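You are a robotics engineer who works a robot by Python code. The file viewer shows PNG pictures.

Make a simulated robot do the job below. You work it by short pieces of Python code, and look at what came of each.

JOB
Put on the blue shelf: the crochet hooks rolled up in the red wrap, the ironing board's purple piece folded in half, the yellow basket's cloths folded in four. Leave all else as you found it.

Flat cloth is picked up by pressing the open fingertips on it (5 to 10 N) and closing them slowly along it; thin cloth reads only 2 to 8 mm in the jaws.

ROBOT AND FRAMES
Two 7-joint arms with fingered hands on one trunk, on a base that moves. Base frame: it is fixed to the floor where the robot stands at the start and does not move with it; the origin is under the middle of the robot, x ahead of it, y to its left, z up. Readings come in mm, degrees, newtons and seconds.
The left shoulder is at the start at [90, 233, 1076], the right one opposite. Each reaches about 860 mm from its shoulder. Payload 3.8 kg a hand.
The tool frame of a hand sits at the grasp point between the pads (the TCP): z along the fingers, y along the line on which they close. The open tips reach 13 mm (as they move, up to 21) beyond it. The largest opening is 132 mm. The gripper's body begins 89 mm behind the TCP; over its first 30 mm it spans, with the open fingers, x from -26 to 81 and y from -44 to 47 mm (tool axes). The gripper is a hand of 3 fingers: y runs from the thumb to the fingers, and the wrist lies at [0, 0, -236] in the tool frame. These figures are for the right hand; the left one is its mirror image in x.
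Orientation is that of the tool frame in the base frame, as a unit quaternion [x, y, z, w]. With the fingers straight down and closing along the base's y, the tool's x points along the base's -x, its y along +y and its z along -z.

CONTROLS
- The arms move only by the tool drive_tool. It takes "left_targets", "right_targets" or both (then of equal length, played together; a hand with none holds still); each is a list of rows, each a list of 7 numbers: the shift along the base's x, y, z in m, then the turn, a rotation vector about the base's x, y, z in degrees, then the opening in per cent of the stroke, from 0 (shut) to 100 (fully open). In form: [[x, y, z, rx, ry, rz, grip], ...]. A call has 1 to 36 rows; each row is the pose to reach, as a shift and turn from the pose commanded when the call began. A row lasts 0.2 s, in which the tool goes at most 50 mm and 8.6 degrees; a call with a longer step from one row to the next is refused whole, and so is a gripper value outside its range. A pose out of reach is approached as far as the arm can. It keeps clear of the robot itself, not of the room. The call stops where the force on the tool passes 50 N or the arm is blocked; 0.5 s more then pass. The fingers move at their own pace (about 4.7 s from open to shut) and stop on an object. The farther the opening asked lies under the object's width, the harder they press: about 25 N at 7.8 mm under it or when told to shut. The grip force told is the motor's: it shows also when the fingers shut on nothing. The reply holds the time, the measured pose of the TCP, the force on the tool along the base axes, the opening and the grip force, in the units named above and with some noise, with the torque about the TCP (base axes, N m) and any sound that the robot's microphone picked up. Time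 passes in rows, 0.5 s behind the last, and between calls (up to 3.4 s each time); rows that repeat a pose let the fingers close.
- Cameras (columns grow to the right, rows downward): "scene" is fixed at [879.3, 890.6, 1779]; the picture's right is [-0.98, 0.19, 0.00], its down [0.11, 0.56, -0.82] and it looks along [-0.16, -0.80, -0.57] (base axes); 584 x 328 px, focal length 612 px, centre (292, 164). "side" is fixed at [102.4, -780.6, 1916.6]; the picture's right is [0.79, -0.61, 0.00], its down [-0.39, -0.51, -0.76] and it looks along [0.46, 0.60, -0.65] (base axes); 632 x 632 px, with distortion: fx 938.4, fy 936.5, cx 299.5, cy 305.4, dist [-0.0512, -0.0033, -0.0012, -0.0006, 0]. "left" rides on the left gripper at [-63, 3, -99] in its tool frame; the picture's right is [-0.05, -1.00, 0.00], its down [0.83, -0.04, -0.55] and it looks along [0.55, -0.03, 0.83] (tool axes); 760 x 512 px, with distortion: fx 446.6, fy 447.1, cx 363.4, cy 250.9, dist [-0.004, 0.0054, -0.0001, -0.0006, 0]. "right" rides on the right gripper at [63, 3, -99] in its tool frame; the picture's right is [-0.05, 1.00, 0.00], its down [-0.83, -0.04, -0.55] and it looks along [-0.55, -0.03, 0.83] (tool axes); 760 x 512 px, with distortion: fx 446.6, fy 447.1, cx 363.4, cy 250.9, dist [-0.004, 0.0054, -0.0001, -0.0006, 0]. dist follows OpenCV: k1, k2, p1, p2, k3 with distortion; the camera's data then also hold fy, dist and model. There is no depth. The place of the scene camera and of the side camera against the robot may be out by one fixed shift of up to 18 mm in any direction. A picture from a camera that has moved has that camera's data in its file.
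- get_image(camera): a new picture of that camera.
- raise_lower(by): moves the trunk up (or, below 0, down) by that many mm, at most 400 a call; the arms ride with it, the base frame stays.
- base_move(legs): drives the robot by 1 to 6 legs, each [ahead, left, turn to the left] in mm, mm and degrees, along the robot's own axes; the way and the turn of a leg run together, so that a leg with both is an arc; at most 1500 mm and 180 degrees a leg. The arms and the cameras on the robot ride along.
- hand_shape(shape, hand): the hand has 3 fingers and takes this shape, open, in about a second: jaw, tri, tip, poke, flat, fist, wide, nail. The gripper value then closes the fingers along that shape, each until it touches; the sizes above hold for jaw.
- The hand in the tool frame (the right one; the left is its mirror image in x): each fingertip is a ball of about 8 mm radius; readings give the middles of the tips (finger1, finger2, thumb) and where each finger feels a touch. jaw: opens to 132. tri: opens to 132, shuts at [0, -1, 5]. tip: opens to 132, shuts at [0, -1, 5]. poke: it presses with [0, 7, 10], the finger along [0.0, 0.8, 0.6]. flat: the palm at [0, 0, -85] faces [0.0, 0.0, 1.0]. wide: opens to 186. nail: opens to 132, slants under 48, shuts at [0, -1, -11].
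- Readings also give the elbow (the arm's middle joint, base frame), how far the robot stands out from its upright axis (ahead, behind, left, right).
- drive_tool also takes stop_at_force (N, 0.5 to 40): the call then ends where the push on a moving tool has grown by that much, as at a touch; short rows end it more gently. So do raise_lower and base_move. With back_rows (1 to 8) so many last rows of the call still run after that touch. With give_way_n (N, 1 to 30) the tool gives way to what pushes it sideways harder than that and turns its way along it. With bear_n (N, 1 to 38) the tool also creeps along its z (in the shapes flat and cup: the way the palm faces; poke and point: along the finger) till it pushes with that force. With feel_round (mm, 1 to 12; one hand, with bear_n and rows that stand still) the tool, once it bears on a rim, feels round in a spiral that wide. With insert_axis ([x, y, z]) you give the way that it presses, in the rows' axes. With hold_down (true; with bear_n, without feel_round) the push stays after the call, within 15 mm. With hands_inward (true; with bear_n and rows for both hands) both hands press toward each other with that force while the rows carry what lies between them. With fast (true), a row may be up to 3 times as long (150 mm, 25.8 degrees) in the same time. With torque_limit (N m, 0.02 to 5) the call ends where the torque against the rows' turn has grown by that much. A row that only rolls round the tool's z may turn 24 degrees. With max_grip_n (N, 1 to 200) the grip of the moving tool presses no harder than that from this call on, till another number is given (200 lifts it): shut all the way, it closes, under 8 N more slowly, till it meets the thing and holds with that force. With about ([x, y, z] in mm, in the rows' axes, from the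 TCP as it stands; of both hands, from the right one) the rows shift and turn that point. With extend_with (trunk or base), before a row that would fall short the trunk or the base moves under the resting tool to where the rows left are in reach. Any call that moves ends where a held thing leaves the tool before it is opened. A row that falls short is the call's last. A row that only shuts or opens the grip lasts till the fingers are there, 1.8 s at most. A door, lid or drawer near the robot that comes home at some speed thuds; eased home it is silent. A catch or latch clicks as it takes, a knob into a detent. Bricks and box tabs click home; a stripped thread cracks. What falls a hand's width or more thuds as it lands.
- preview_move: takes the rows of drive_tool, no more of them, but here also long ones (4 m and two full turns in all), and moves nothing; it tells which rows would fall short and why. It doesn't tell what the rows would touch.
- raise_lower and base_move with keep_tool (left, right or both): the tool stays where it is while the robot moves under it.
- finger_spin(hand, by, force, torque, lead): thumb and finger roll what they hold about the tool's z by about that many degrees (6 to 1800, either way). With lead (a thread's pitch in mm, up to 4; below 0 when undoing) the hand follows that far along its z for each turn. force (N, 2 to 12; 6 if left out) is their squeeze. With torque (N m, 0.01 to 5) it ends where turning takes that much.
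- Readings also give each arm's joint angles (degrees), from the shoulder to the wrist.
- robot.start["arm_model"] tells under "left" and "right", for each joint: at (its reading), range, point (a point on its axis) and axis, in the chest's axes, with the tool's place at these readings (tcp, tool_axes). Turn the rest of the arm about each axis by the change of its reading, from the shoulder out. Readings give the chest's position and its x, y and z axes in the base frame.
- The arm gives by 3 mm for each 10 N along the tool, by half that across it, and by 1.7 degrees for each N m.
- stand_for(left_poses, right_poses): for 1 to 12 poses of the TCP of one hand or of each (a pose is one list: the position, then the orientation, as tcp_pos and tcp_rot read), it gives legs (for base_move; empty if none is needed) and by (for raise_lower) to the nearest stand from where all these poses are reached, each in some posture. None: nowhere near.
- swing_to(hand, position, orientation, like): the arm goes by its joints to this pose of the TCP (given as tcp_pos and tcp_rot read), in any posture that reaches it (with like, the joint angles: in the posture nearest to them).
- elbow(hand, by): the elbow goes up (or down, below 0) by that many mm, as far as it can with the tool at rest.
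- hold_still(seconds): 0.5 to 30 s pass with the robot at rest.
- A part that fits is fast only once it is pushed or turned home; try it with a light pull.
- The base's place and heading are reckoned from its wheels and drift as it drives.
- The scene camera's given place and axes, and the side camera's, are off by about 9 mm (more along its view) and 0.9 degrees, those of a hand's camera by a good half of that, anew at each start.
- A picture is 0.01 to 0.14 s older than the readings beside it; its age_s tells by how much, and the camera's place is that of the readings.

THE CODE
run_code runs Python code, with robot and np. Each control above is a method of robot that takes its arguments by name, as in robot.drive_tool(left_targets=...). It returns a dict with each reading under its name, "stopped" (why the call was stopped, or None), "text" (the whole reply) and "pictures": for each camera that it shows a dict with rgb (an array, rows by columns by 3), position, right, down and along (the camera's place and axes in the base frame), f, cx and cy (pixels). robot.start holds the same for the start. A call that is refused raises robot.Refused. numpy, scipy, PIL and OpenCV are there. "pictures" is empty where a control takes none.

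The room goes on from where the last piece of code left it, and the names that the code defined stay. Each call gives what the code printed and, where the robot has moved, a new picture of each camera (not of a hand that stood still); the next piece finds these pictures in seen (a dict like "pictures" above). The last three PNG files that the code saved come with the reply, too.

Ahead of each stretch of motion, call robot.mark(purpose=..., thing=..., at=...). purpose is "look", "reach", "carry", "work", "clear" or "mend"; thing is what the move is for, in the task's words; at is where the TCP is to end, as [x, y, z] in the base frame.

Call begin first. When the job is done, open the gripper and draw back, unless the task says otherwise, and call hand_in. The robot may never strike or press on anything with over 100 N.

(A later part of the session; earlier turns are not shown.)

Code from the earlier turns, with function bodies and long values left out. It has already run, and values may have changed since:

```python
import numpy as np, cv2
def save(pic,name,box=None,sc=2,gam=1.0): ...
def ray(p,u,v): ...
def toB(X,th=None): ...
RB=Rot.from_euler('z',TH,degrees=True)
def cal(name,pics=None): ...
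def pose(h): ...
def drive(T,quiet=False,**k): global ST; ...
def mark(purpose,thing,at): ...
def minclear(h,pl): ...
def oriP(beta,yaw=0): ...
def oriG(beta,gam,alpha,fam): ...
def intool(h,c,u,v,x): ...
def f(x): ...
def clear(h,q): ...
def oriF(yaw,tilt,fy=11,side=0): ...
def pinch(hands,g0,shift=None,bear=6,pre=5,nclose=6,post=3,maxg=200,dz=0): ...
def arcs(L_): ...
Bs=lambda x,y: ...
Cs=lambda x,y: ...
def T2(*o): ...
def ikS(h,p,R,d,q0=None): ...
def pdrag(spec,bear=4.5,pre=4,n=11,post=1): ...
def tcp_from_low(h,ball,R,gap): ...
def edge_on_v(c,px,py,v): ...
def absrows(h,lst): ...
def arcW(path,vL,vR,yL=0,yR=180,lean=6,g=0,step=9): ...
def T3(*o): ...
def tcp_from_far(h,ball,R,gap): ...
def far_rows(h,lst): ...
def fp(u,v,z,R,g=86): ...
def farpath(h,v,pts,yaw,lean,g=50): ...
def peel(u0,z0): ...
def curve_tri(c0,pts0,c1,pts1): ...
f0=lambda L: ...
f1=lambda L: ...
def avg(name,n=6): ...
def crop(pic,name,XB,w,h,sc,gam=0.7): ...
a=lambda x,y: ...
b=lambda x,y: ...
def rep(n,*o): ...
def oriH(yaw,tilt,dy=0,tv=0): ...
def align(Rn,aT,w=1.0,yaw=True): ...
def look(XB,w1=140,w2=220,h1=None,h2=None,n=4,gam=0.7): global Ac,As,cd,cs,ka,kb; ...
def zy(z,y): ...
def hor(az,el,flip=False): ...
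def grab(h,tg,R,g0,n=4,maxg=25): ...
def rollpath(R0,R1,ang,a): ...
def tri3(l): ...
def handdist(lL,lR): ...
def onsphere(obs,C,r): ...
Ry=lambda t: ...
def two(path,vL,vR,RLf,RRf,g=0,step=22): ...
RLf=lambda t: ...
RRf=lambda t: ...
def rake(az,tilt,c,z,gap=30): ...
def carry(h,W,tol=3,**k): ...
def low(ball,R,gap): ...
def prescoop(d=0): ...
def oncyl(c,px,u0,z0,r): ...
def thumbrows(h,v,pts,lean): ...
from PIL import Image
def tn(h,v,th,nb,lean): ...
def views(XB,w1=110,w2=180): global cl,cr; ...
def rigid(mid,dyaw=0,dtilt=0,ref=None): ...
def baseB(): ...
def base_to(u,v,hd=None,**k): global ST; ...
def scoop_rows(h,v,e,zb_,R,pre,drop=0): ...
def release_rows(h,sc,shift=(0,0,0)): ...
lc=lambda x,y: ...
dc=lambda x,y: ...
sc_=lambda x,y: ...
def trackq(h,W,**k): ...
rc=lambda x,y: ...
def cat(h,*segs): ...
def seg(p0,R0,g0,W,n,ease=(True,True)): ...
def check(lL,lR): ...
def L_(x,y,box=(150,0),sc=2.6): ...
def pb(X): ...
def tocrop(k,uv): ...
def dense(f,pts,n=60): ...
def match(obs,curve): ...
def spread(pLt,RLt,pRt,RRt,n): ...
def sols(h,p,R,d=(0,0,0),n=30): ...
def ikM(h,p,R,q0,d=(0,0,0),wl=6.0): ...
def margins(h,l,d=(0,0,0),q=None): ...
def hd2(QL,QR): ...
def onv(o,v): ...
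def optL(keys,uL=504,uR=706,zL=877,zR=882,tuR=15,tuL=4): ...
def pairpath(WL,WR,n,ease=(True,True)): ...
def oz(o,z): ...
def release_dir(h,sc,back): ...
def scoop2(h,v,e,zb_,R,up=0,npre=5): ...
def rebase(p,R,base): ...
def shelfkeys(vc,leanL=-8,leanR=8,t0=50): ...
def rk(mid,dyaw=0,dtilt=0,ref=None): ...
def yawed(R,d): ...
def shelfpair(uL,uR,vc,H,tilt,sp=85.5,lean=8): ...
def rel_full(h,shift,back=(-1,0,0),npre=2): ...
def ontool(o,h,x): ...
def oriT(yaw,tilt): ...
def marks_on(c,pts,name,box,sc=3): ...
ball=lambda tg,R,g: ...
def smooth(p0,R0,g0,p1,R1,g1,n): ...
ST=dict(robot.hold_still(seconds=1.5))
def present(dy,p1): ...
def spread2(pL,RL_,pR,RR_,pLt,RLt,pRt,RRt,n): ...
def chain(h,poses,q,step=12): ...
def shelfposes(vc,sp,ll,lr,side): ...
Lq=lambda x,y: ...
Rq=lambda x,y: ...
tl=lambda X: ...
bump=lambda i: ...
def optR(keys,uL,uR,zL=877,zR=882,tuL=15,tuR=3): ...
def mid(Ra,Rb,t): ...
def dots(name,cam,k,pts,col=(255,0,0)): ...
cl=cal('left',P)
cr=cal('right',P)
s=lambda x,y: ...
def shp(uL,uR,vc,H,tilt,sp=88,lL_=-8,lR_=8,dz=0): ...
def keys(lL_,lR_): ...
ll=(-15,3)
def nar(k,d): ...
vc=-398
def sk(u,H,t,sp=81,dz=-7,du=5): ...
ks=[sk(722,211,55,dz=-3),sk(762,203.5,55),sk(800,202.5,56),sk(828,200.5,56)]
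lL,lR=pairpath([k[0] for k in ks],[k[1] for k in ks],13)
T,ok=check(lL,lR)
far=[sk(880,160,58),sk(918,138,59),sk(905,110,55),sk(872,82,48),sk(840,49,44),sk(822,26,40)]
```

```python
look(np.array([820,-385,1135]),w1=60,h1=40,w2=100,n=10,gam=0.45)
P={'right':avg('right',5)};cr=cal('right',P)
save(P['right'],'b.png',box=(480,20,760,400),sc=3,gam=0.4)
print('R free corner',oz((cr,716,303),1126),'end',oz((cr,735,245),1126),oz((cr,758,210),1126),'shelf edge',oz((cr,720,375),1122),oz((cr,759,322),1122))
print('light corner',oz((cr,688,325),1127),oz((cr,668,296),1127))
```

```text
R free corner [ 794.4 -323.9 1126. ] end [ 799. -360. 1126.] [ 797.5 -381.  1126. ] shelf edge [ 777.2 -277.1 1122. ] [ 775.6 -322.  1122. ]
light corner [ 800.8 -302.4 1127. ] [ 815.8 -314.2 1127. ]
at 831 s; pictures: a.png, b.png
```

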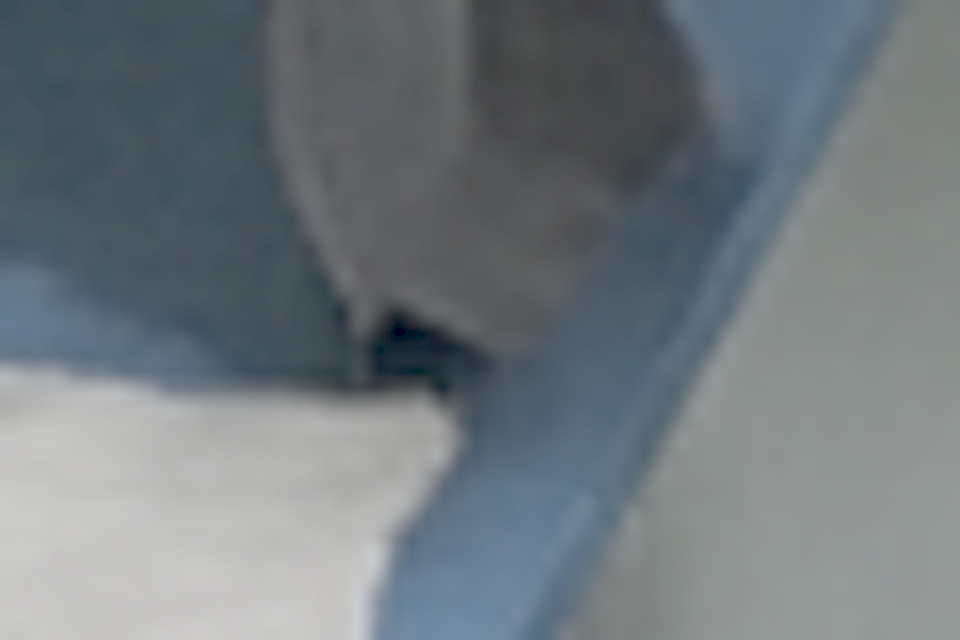

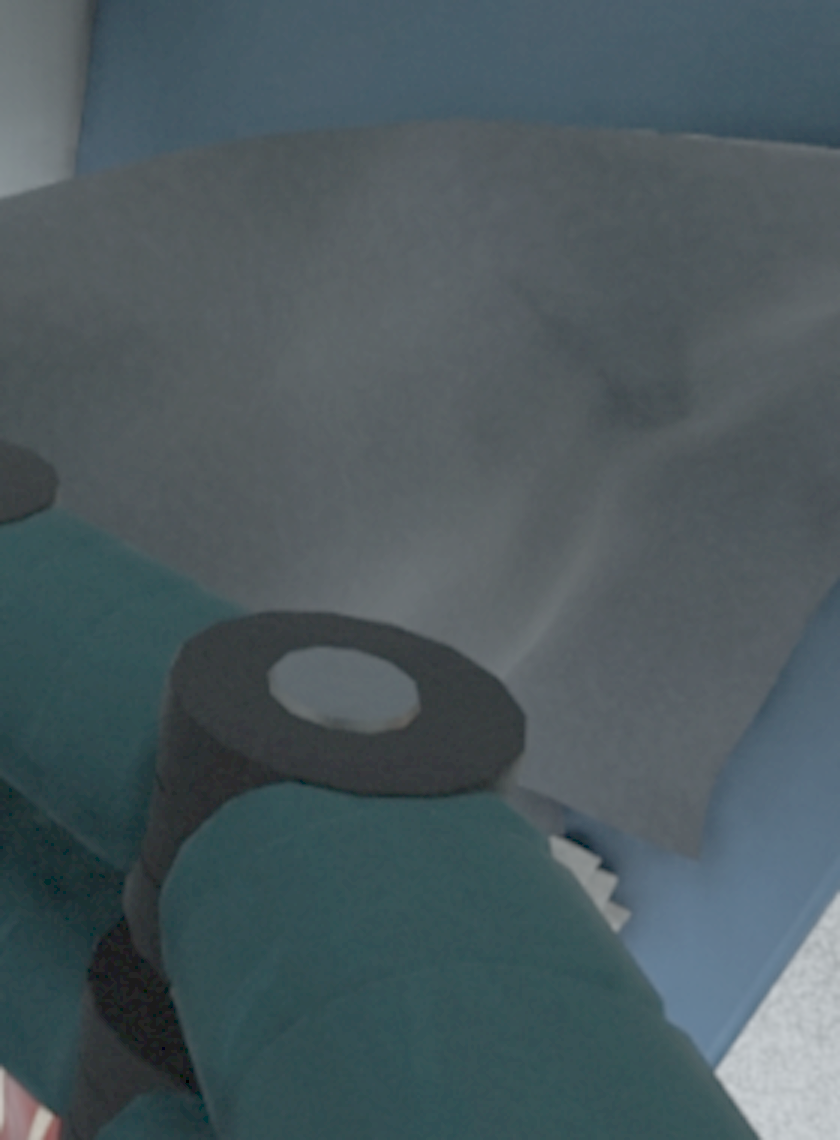

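```python
for nm,p in [('wall-side corner',(365,388)),('robot-side corner',(505,358)),('end mid',(620,195)),('fold corner',(715,120)),('light corner',(430,392)),('light edge',(200,390)),('shelf edge',(760,200))]: print(nm,oz(a(*p),1124))
```

```text
wall-side corner [ 825.2 -315.3 1124. ]
robot-side corner [ 805.2 -332.3 1124. ]
end mid [ 801.9 -406.3 1124. ]
fold corner [ 793.  -443.6 1124. ]
light corner [ 814.2 -315.8 1124. ]
light edge [ 851.8 -308.9 1124. ]
shelf edge [ 777.6 -408.9 1124. ]
at 831 s; pictures: none, as the robot has not moved
```

```python
vc=-408;k1=sk(830,201,56,sp=82.5)
vc=-419;k2=sk(835,198,56,sp=82.5)
vc=-421;k3=sk(860,175,57,sp=82.5,dz=-5)
vc=-420;k4=sk(886,145,57,sp=82.5,dz=-3)
ks=[k1,k2,k3,k4]
lL,lR=pairpath([k[0] for k in ks],[k[1] for k in ks],12)
T,ok=check(lL,lR);print(ok)
far=[sk(905,112,56,dz=0),sk(872,82,48,dz=0),sk(840,49,44,dz=0),sk(822,26,40,dz=0)]
for i,h in enumerate(('left','right')): print(h,chain(h,[pose(h)]+[k[i][:2] for k in ks+far],ST[h+'_joint angles']))
if ok:
    mark('work','dark grey cloth',lL[-1][0])
    r=drive(T)
    views([830,-400,1140],w1=80,w2=260)
```

```text
left 12 step 10 turn 0.3 clear ((56, 'fing', 'wall', 11), 0.0)
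right 12 step 10 turn 0.3 clear ((55, 'fing', 'wall', 11), 0.0)
hands 43 [ 127.    4.  -81.   17. -111.   61.   62.] [ 127.   54. -104.   59.  108.  -40. -160.]
every row is in reach
True
left (9, np.float64(4.0), array([ 120.,   15.,  -82.,   48., -106.,   69.,   78.]))
right (11, np.float64(0.0), array([ 111.,   60.,  -83.,   74.,   92.,  -58., -153.]))
t 833.9 stopped: None
left B [ 884.9 -380.2 1260.1] z [0.83, -0.22, -0.51] y [-0.54, -0.12, -0.83] F [-3.   3.6  1. ] gap 0.0 grip 25.3 
   q [127.1, 3.6, -80.9, 17.6, -111.2, 60.4, 62.3] elbow [ 507.2 -106.  1298. ] tips [[-11.5, 4.2, 6.1], [12.6, 2.8, 5.2], [0.3, -5.4, 4.9]]
right B [ 890.7 -461.  1265.9] z [0.84, 0.04, -0.54] y [-0.54, 0.03, -0.84] F [-0.5  1.1  0.1] gap 0.0 grip 25.4 
   q [126.4, 53.6, -103.1, 59.1, 107.3, -39.8, -159.7] elbow [ 400.7 -517.6 1351.1] tips [[11.8, 3.0, 4.8], [-11.8, -0.5, 4.0], [-0.1, -8.5, 2.9]]
  > left joints allow a turn about the tool's z of: [230.0, -110.0]
  > right joints allow a turn about the tool's z of: [350.0, -10.0]
at 834 s; pictures: scene, right, left, side, a.png, b.png, c.png
```

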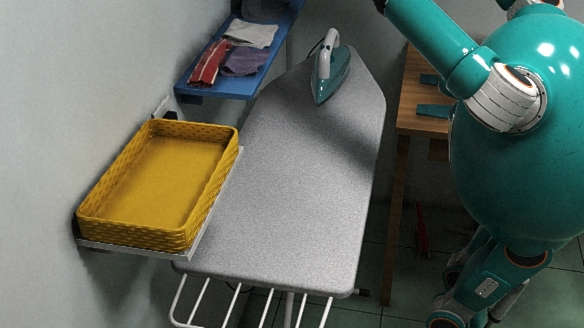

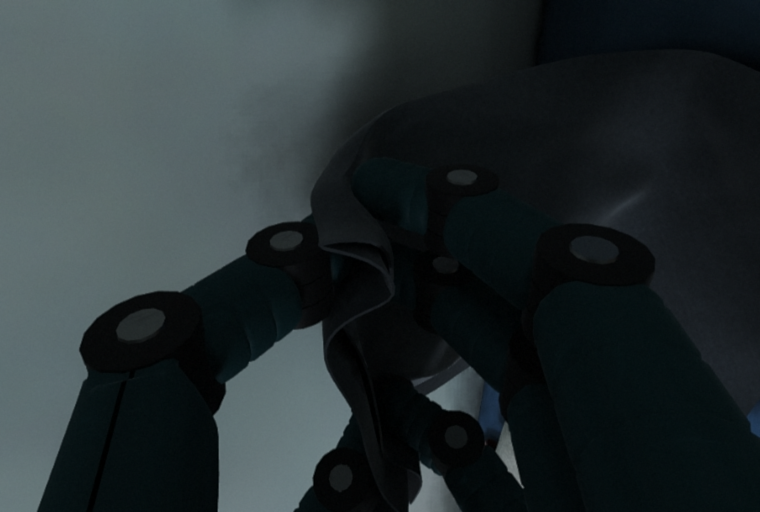

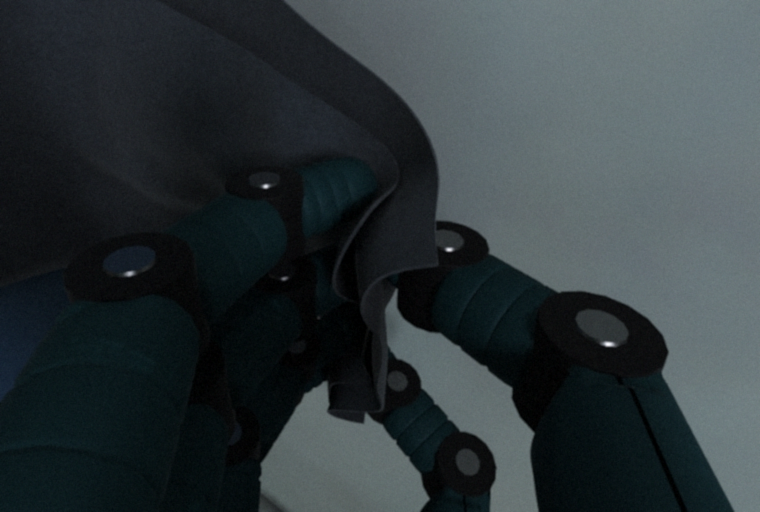

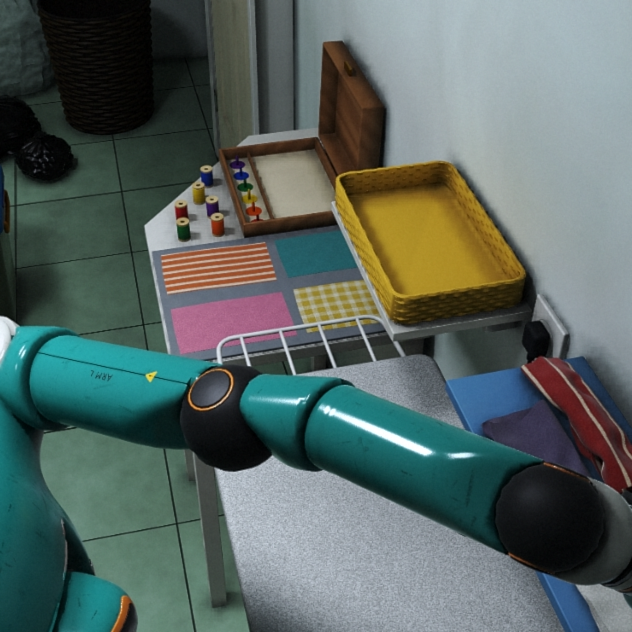

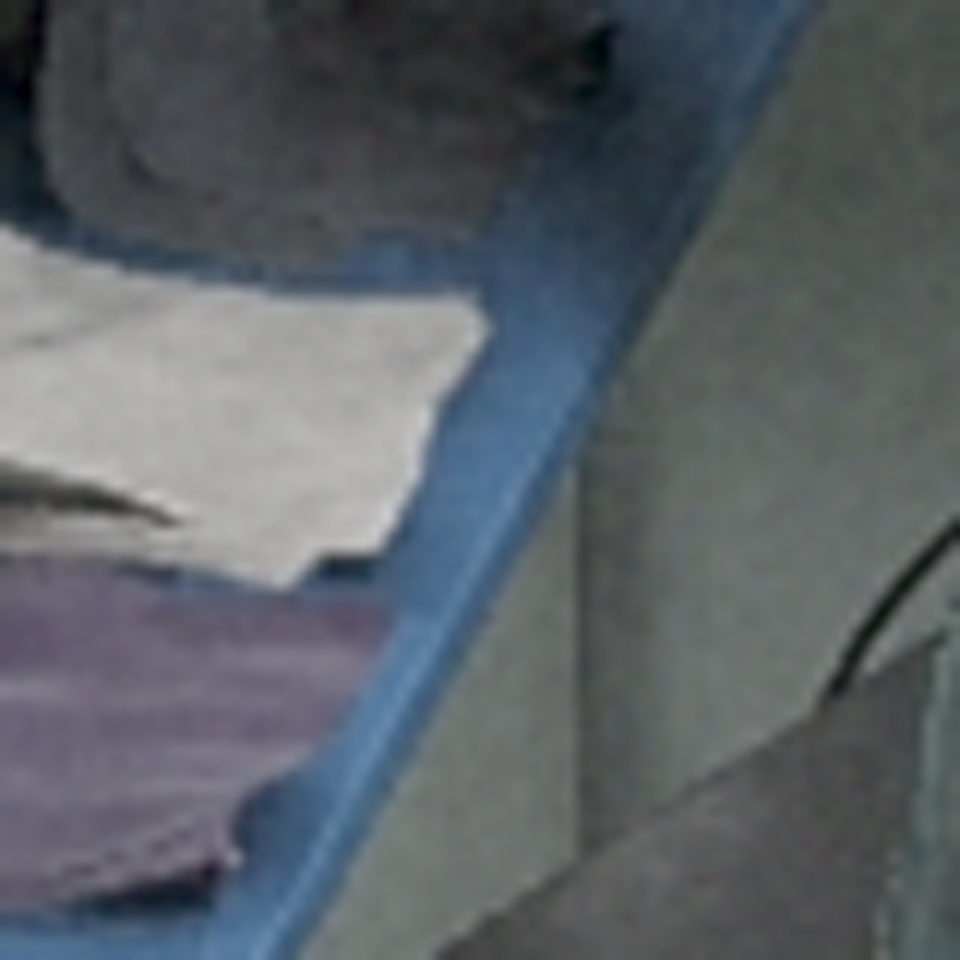

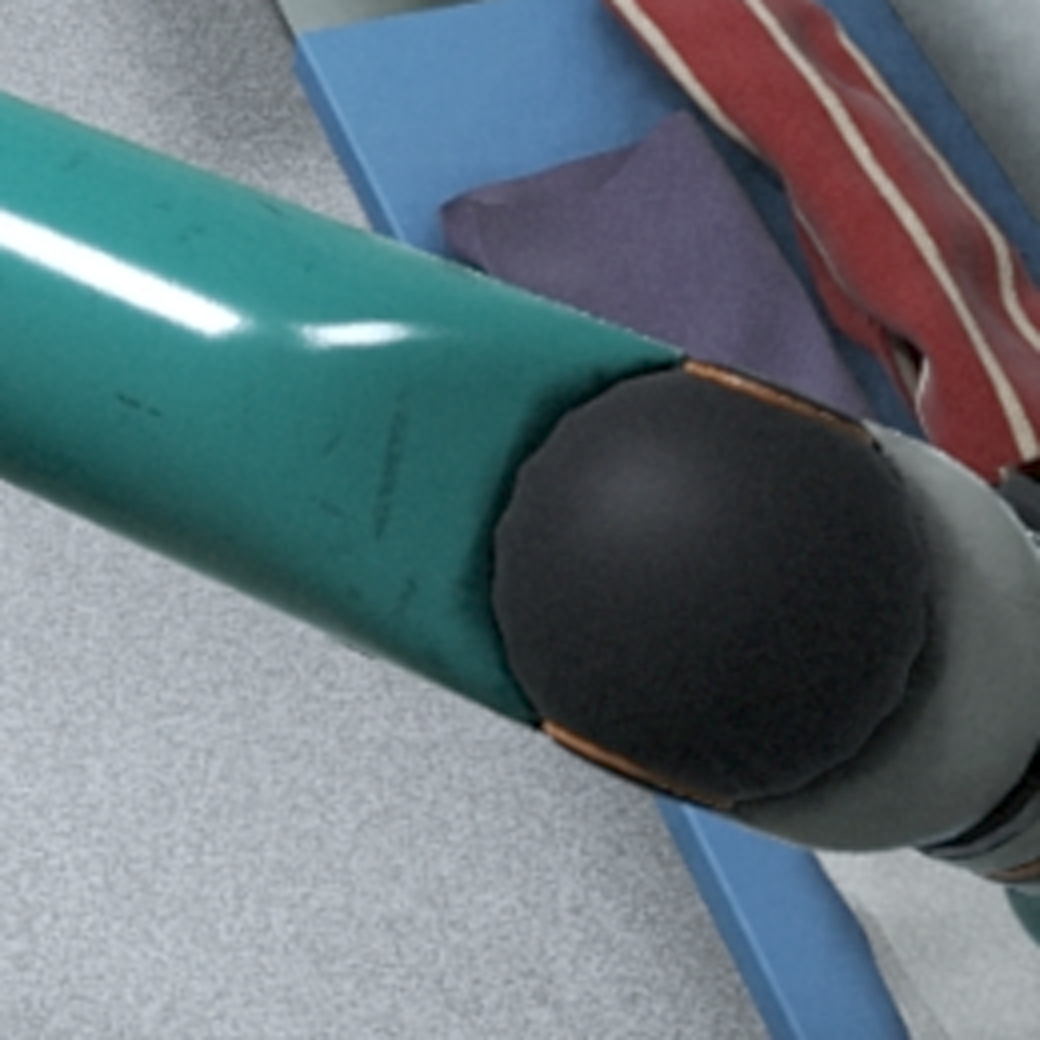

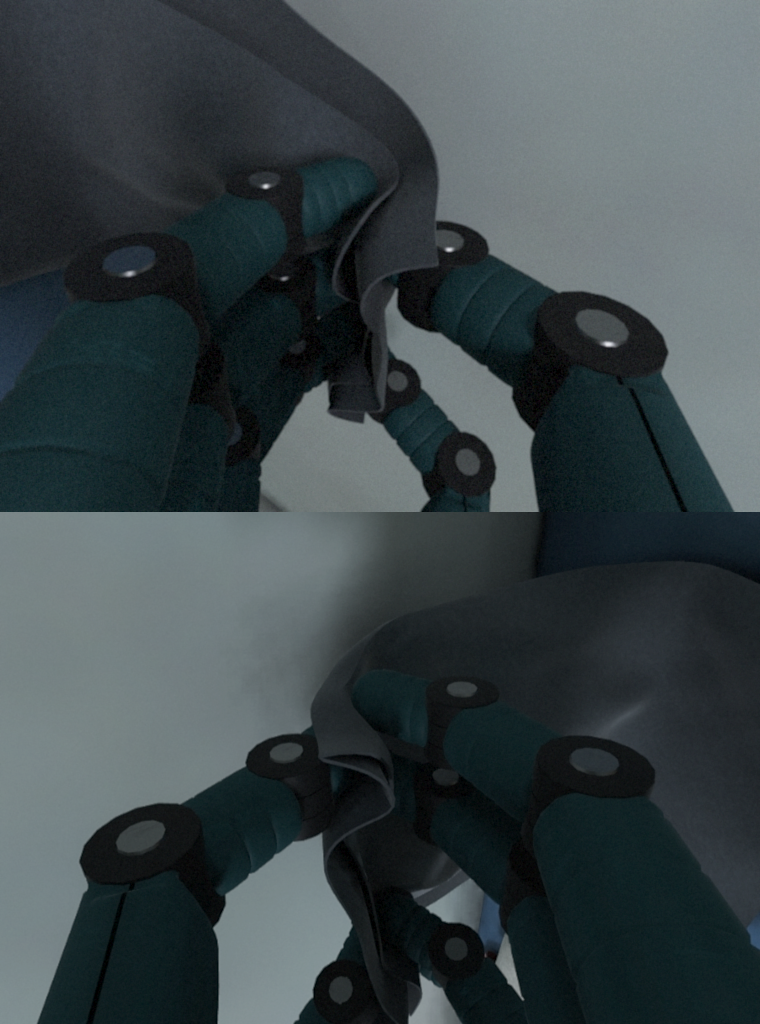

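```python
Ac=avg('scene',16);cs=cal('scene',{'scene':Ac})
im=Ac['rgb'][0:36,225:305].astype(float);im=np.clip((im-15)/(110-15),0,1)**0.7*255
Image.fromarray(cv2.resize(im.astype(np.uint8),None,fx=14,fy=14,interpolation=cv2.INTER_CUBIC)).save('a.png');ka=(225,0,14)
P={h:avg(h,6) for h in('left','right')};cr=cal('right',P);cl=cal('left',P)
save(P['right'],'b.png',box=(480,20,760,512),sc=2.2,gam=0.35)
```

```text
at 834 s; pictures: a.png, b.png
```

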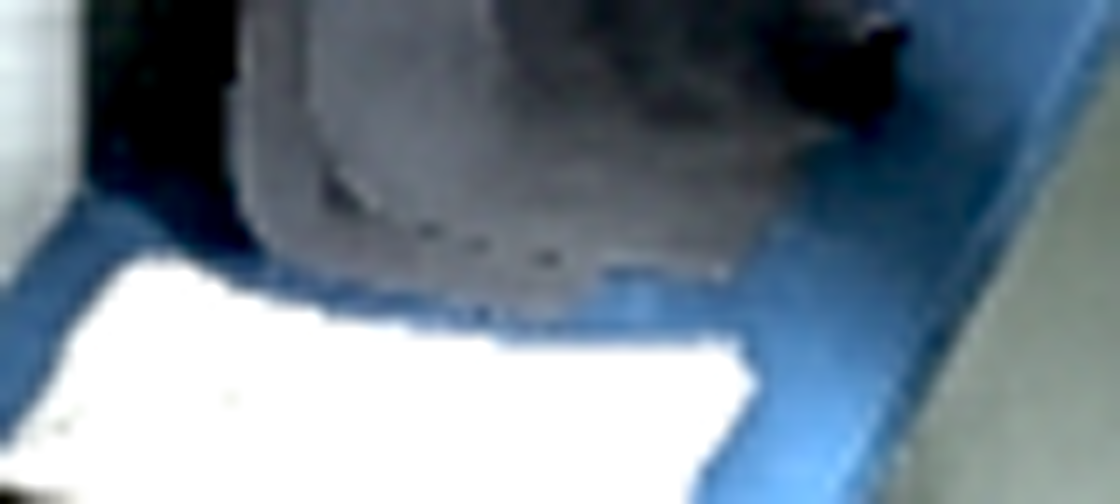

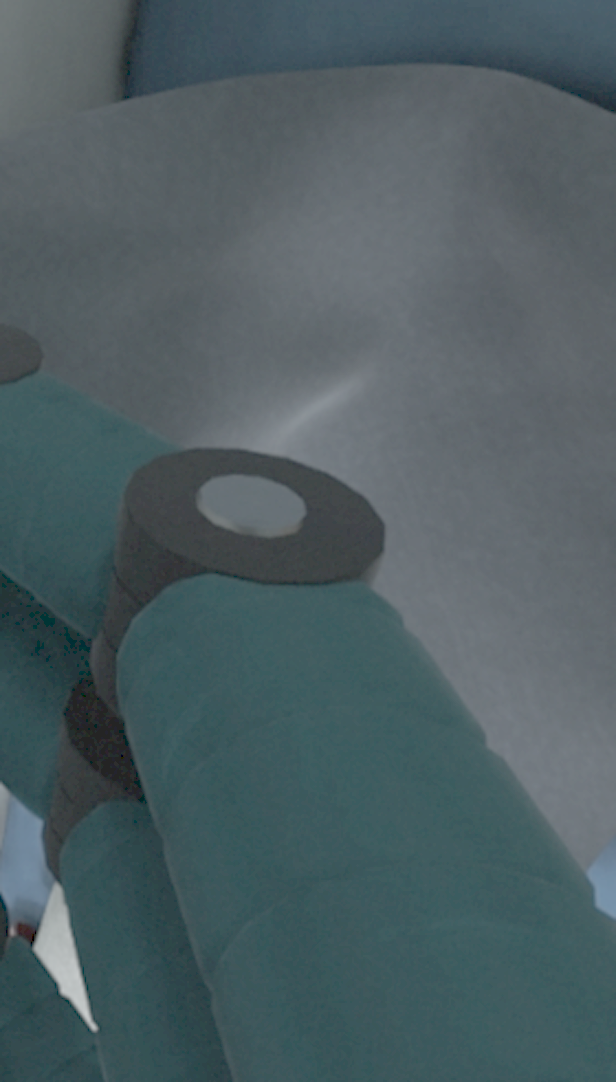

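```python
for nm,p,z in [('bottom corner',(555,322),1124),('2nd corner',(725,280),1125),('2nd end',(790,190),1125),('2nd end',(835,135),1125),('fold bottom',(880,120),1124),('fold top',(900,25),1145),('bottom edge at bend',(300,278),1124),('2nd edge',(430,232),1126),('2nd edge',(548,260),1126),('light corner',(735,340),1128),('wall',(85,190),1123)]: print(nm,oz(a(*p),z))
def onu(o,u):
    O,r_=ray(*o);O=toB(O);r_=RB.inv().apply(r_);return (O+r_*(u-O[0])/r_[0]).round(1)
for p in [(230,130),(240,0)]: print('outer edge',onv(a(*p),-345))
for p in [(305,100),(305,0)]: print('inner edge',onv(a(*p),-362))
print('R cam fold edge',[oz((cr,480+x/2.2,20+y/2.2),z) for x,y,z in [(615,110,1135),(500,70,1140),(600,870,1126)]])
```

```text
bottom corner [ 848.5 -319.1 1124. ]
2nd corner [ 820.9 -343.3 1125. ]
2nd end [ 818.9 -390.  1125. ]
2nd end [ 816.6 -419.8 1125. ]
fold bottom [ 810.1 -431.9 1124. ]
fold top [ 805.3 -429.4 1145. ]
bottom edge at bend [ 902.1 -330.1 1124. ]
2nd edge [ 882.1 -352.6 1126. ]
2nd edge [ 856.1 -343.7 1126. ]
light corner [ 810.6 -308.3 1128. ]
wall [ 956.5 -366.9 1123. ]
outer edge [ 919.2 -345.  1146.7]
outer edge [ 915.8 -345.  1172.8]
inner edge [ 908.9 -362.  1147. ]
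inner edge [ 907.9 -362.  1167.2]
R cam fold edge [array([ 862.6, -478.5, 1135. ]), array([ 876.7, -482.8, 1140. ]), array([ 816.4, -342.3, 1126. ])]
at 834 s; pictures: none, as the robot has not moved
```

```python
def sk2(u,H,t,vc_,dz=-2,du=5,sp=82.5): return shp(u,u+du,vc_,H,t,sp=sp,lL_=ll[0],lR_=ll[1],dz=dz)
ks=[sk2(860,180,57,-418),sk2(815,217,56,-414),sk2(770,228,55,-412),sk2(735,224,55,-412),sk2(728,212,55,-412),sk2(748,202,55,-412),sk2(790,194,56,-412),sk2(830,183,57,-412),sk2(862,172,58,-412),sk2(887,160,58,-412)]
lL,lR=pairpath([k[0] for k in ks],[k[1] for k in ks],27)
T,ok=check(lL,lR);print(ok)
print([(round(x[0][0]),round(x[0][2]-1114)) for x in lL])
```

```text
left 27 step 16 turn 0.4 clear ((55, 'fing', 'wall', 26), 0.0)
right 27 step 16 turn 0.4 clear ((54, 'fing', 'wall', 26), 0.0)
hands 42 [ 128.    7.  -81.   22. -112.   61.   64.] [ 127.   53. -102.   58.  107.  -40. -159.]
every row is in reach
True
[(882, 151), (875, 161), (867, 173), (858, 183), (847, 193), (836, 203), (825, 212), (813, 219), (800, 223), (786, 226), (771, 229), (757, 228), (742, 226), (731, 220), (732, 210), (747, 204), (760, 200), (775, 198), (789, 195), (803, 192), (816, 188), (830, 184), (844, 180), (857, 175), (870, 169), (881, 164), (887, 161)]
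at 834 s; pictures: scene, side
```

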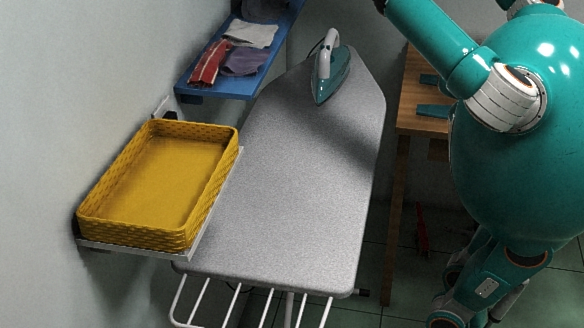

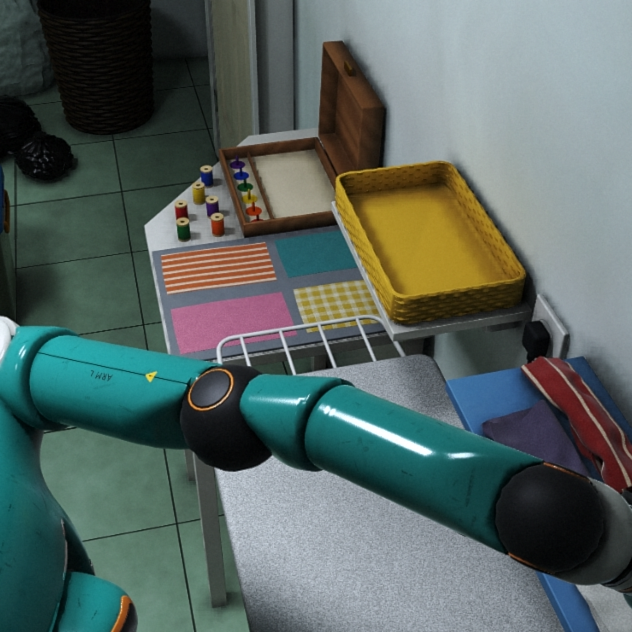

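```python
mark('mend','dark grey cloth',lL[-1][0])
r=drive(T)
def shelfshot(n=16):
    global Ac,cs,ka,cl,cr
    Ac=avg('scene',n);cs=cal('scene',{'scene':Ac})
    im=Ac['rgb'][0:36,225:305].astype(float);im=np.clip((im-10)/(110-10),0,1)**0.65*255
    Image.fromarray(cv2.resize(im.astype(np.uint8),None,fx=14,fy=14,interpolation=cv2.INTER_CUBIC)).save('a.png');ka=(225,0,14)
    P={h:avg(h,5) for h in('left','right')};cr=cal('right',P);cl=cal('left',P)
    save(P['left'],'b.png',sc=1.5,gam=0.4);save(P['right'],'c.png',sc=1.5,gam=0.38)
shelfshot()
```

```text
t 840.0 stopped: None
left B [ 887.4 -370.3 1275.1] z [0.84, -0.22, -0.5] y [-0.53, -0.12, -0.84] F [-3.1  3.4  1.4] gap 0.0 grip 25.3 
   q [127.5, 7.5, -81.0, 23.4, -112.2, 61.5, 64.6] elbow [ 517.6  -89.6 1308. ] tips [[-11.5, 4.2, 6.1], [12.6, 2.8, 5.2], [0.3, -5.4, 4.9]]
right B [ 891.6 -453.1 1281.4] z [0.85, 0.05, -0.52] y [-0.52, 0.03, -0.85] F [-0.4  1.4 -0.1] gap 0.0 grip 24.9 
   q [127.6, 53.1, -103.3, 58.8, 107.3, -39.4, -158.9] elbow [ 399.6 -512.6 1357.1] tips [[11.8, 3.0, 4.8], [-11.8, -0.5, 4.0], [-0.1, -8.5, 2.9]]
  > left joints allow a turn about the tool's z of: [240.0, -110.0]
  > right joints allow a turn about the tool's z of: [350.0, -10.0]
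at 840 s; pictures: scene, right, left, side, a.png, b.png, c.png
```

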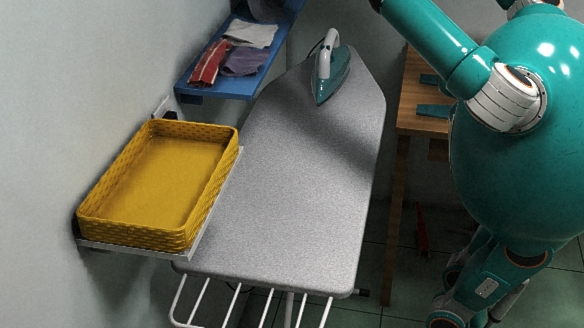

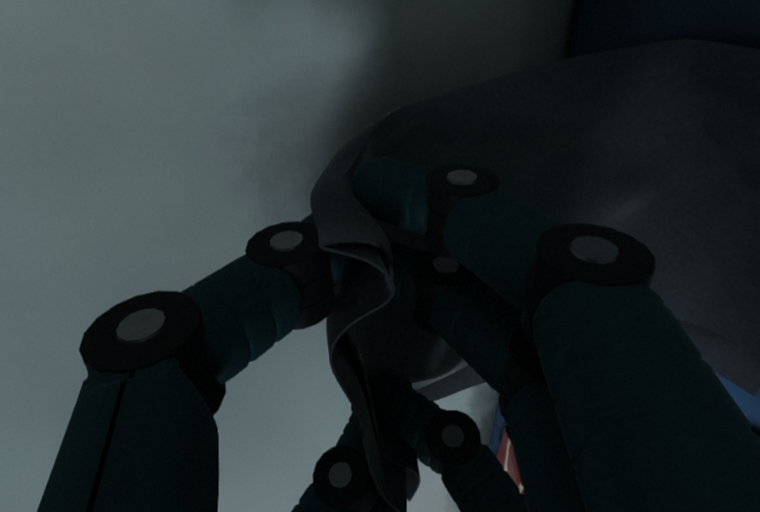

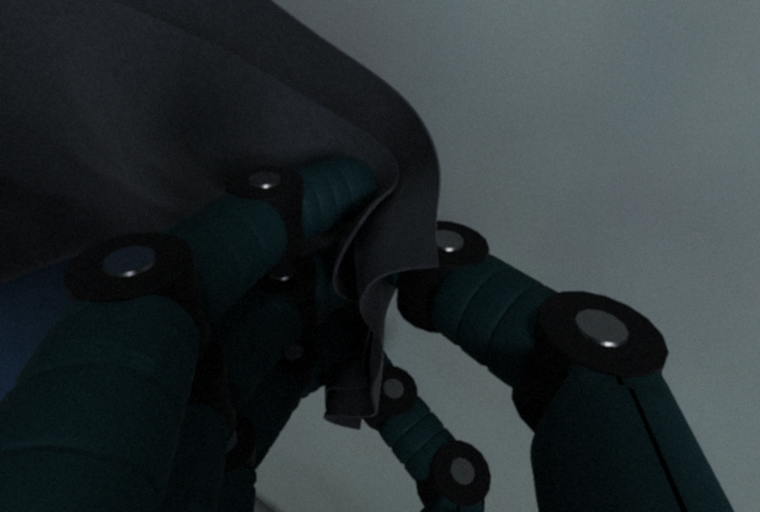

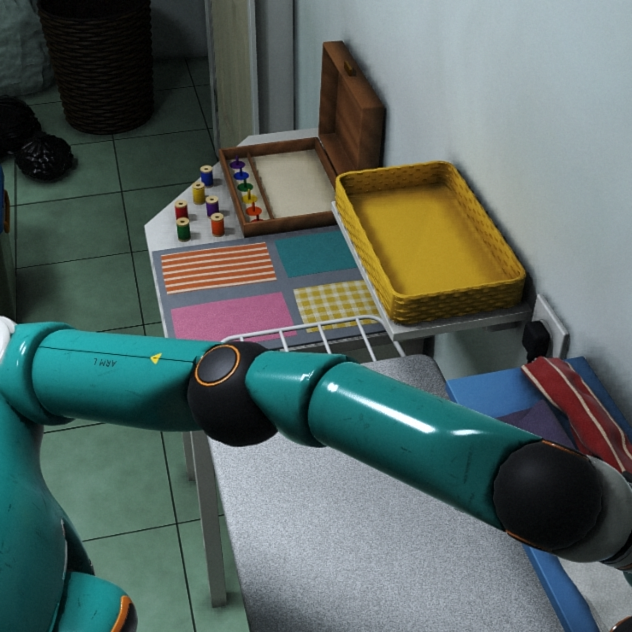

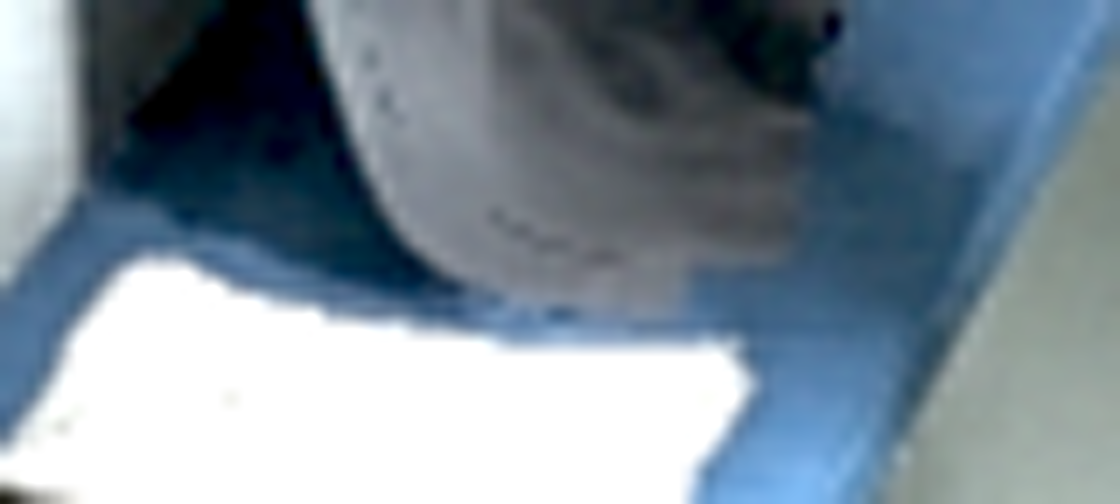

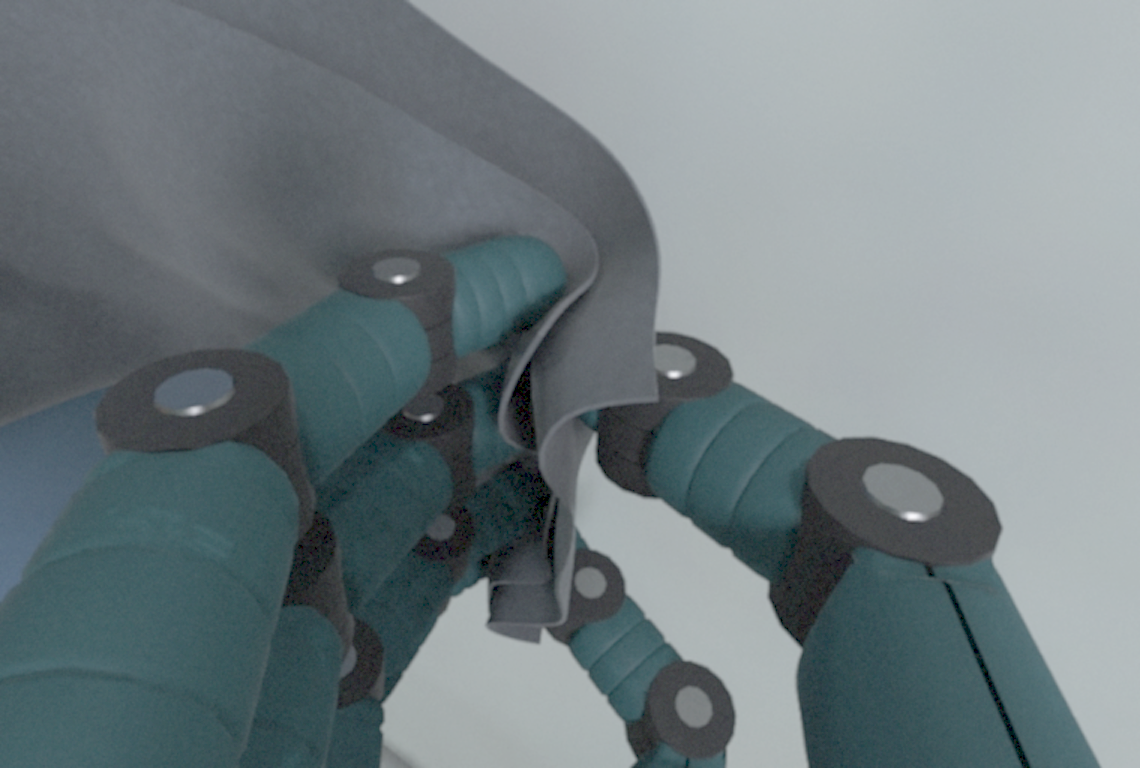

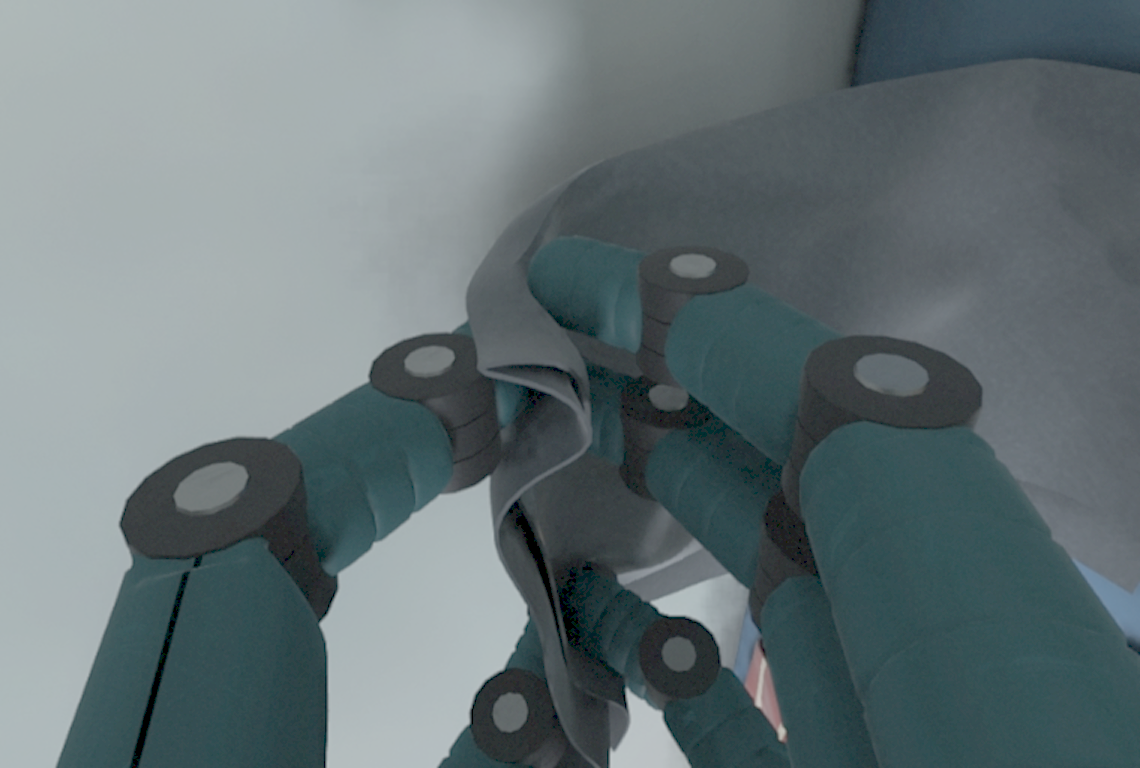

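```python
for nm,p,z in [('bottom corner',(682,318),1124),('2nd corner',(785,262),1125),('2nd end',(803,170),1125),('2nd end',(812,120),1125),('fold bottom',(812,100),1124),('fold top',(838,15),1145),('bottom edge',(550,305),1124),('2nd edge',(600,258),1126),('light corner',(735,340),1128)]: print(nm,oz(a(*p),z))
rc=lambda x,y:(cr,x/1.5,y/1.5)
print('R cam: bottom edge',oz(rc(1075,560),1124),oz(rc(1139,600),1124),'light edge',oz(rc(1139,645),1128),'fold edge',oz(rc(1139,70),1140),oz(rc(1139,70),1150))
```

```text
bottom corner [ 825.3 -325.9 1124. ]
2nd corner [ 811.6 -354.3 1125. ]
2nd end [ 818.7 -400.6 1125. ]
2nd end [ 822.9 -426.7 1125. ]
fold bottom [ 825.9 -439.7 1124. ]
fold top [ 818.6 -432.2 1145. ]
bottom edge [ 851.5 -326.9 1124. ]
2nd edge [ 846.5 -346.6 1126. ]
light corner [ 810.6 -308.3 1128. ]
R cam: bottom edge [ 840.7 -328.7 1124. ] [ 822.8 -328.3 1124. ] light edge [ 816.5 -316.3 1128. ] fold edge [ 872.8 -474.2 1140. ] [ 869.4 -476.5 1150. ]
at 840 s; pictures: none, as the robot has not moved
```

```python
ks=[sk2(887,136,57,-411,dz=0,du=6),sk2(881,106,54,-409,dz=0,du=8),sk2(867,76,49,-407,dz=0,du=10),sk2(850,48,44,-405,dz=0,du=12)]
lL,lR=pairpath([k[0] for k in ks],[k[1] for k in ks],11)
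T,ok=check(lL,lR);print(ok)
if ok:
    mark('work','dark grey cloth',lL[-1][0])
    r=drive(T)
    shelfshot()
```

```text
left 11 step 13 turn 1.9 clear ((24, 'fing', 'blue', 10), 0.0)
right 11 step 13 turn 2.0 clear ((25, 'fing', 'blue', 10), 0.0)
hands 44 [ 120.   14.  -81.   43. -110.   69.   78.] [ 122.   54. -104.   64.  112.  -45. -163.]
every row is in reach
True
t 842.6 stopped: None
left B [ 849.7 -364.6 1162.7] z [0.7, -0.19, -0.69] y [-0.71, -0.14, -0.69] F [-2.6  2.7  0.9] gap 0.0 grip 25.1 
   q [120.9, 14.1, -81.1, 43.6, -109.8, 69.5, 78.2] elbow [ 554.2  -53.6 1285. ] tips [[-11.5, 4.2, 6.1], [12.6, 2.8, 5.2], [0.3, -5.4, 4.9]]
right B [ 861.9 -446.5 1170.4] z [0.68, 0.09, -0.72] y [-0.72, -0.03, -0.69] F [-0.4  1.2  0. ] gap 0.0 grip 25.3 
   q [123.2, 54.0, -104.9, 64.0, 113.1, -45.4, -164.4] elbow [ 406.7 -526.  1333.1] tips [[11.8, 3.0, 4.8], [-11.8, -0.5, 4.0], [-0.1, -8.5, 2.9]]
  > left joints allow a turn about the tool's z of: [250.0, -100.0]
  > right joints allow a turn about the tool's z of: [360.0, -10.0]
at 843 s; pictures: scene, right, left, side, a.png, b.png, c.png
```

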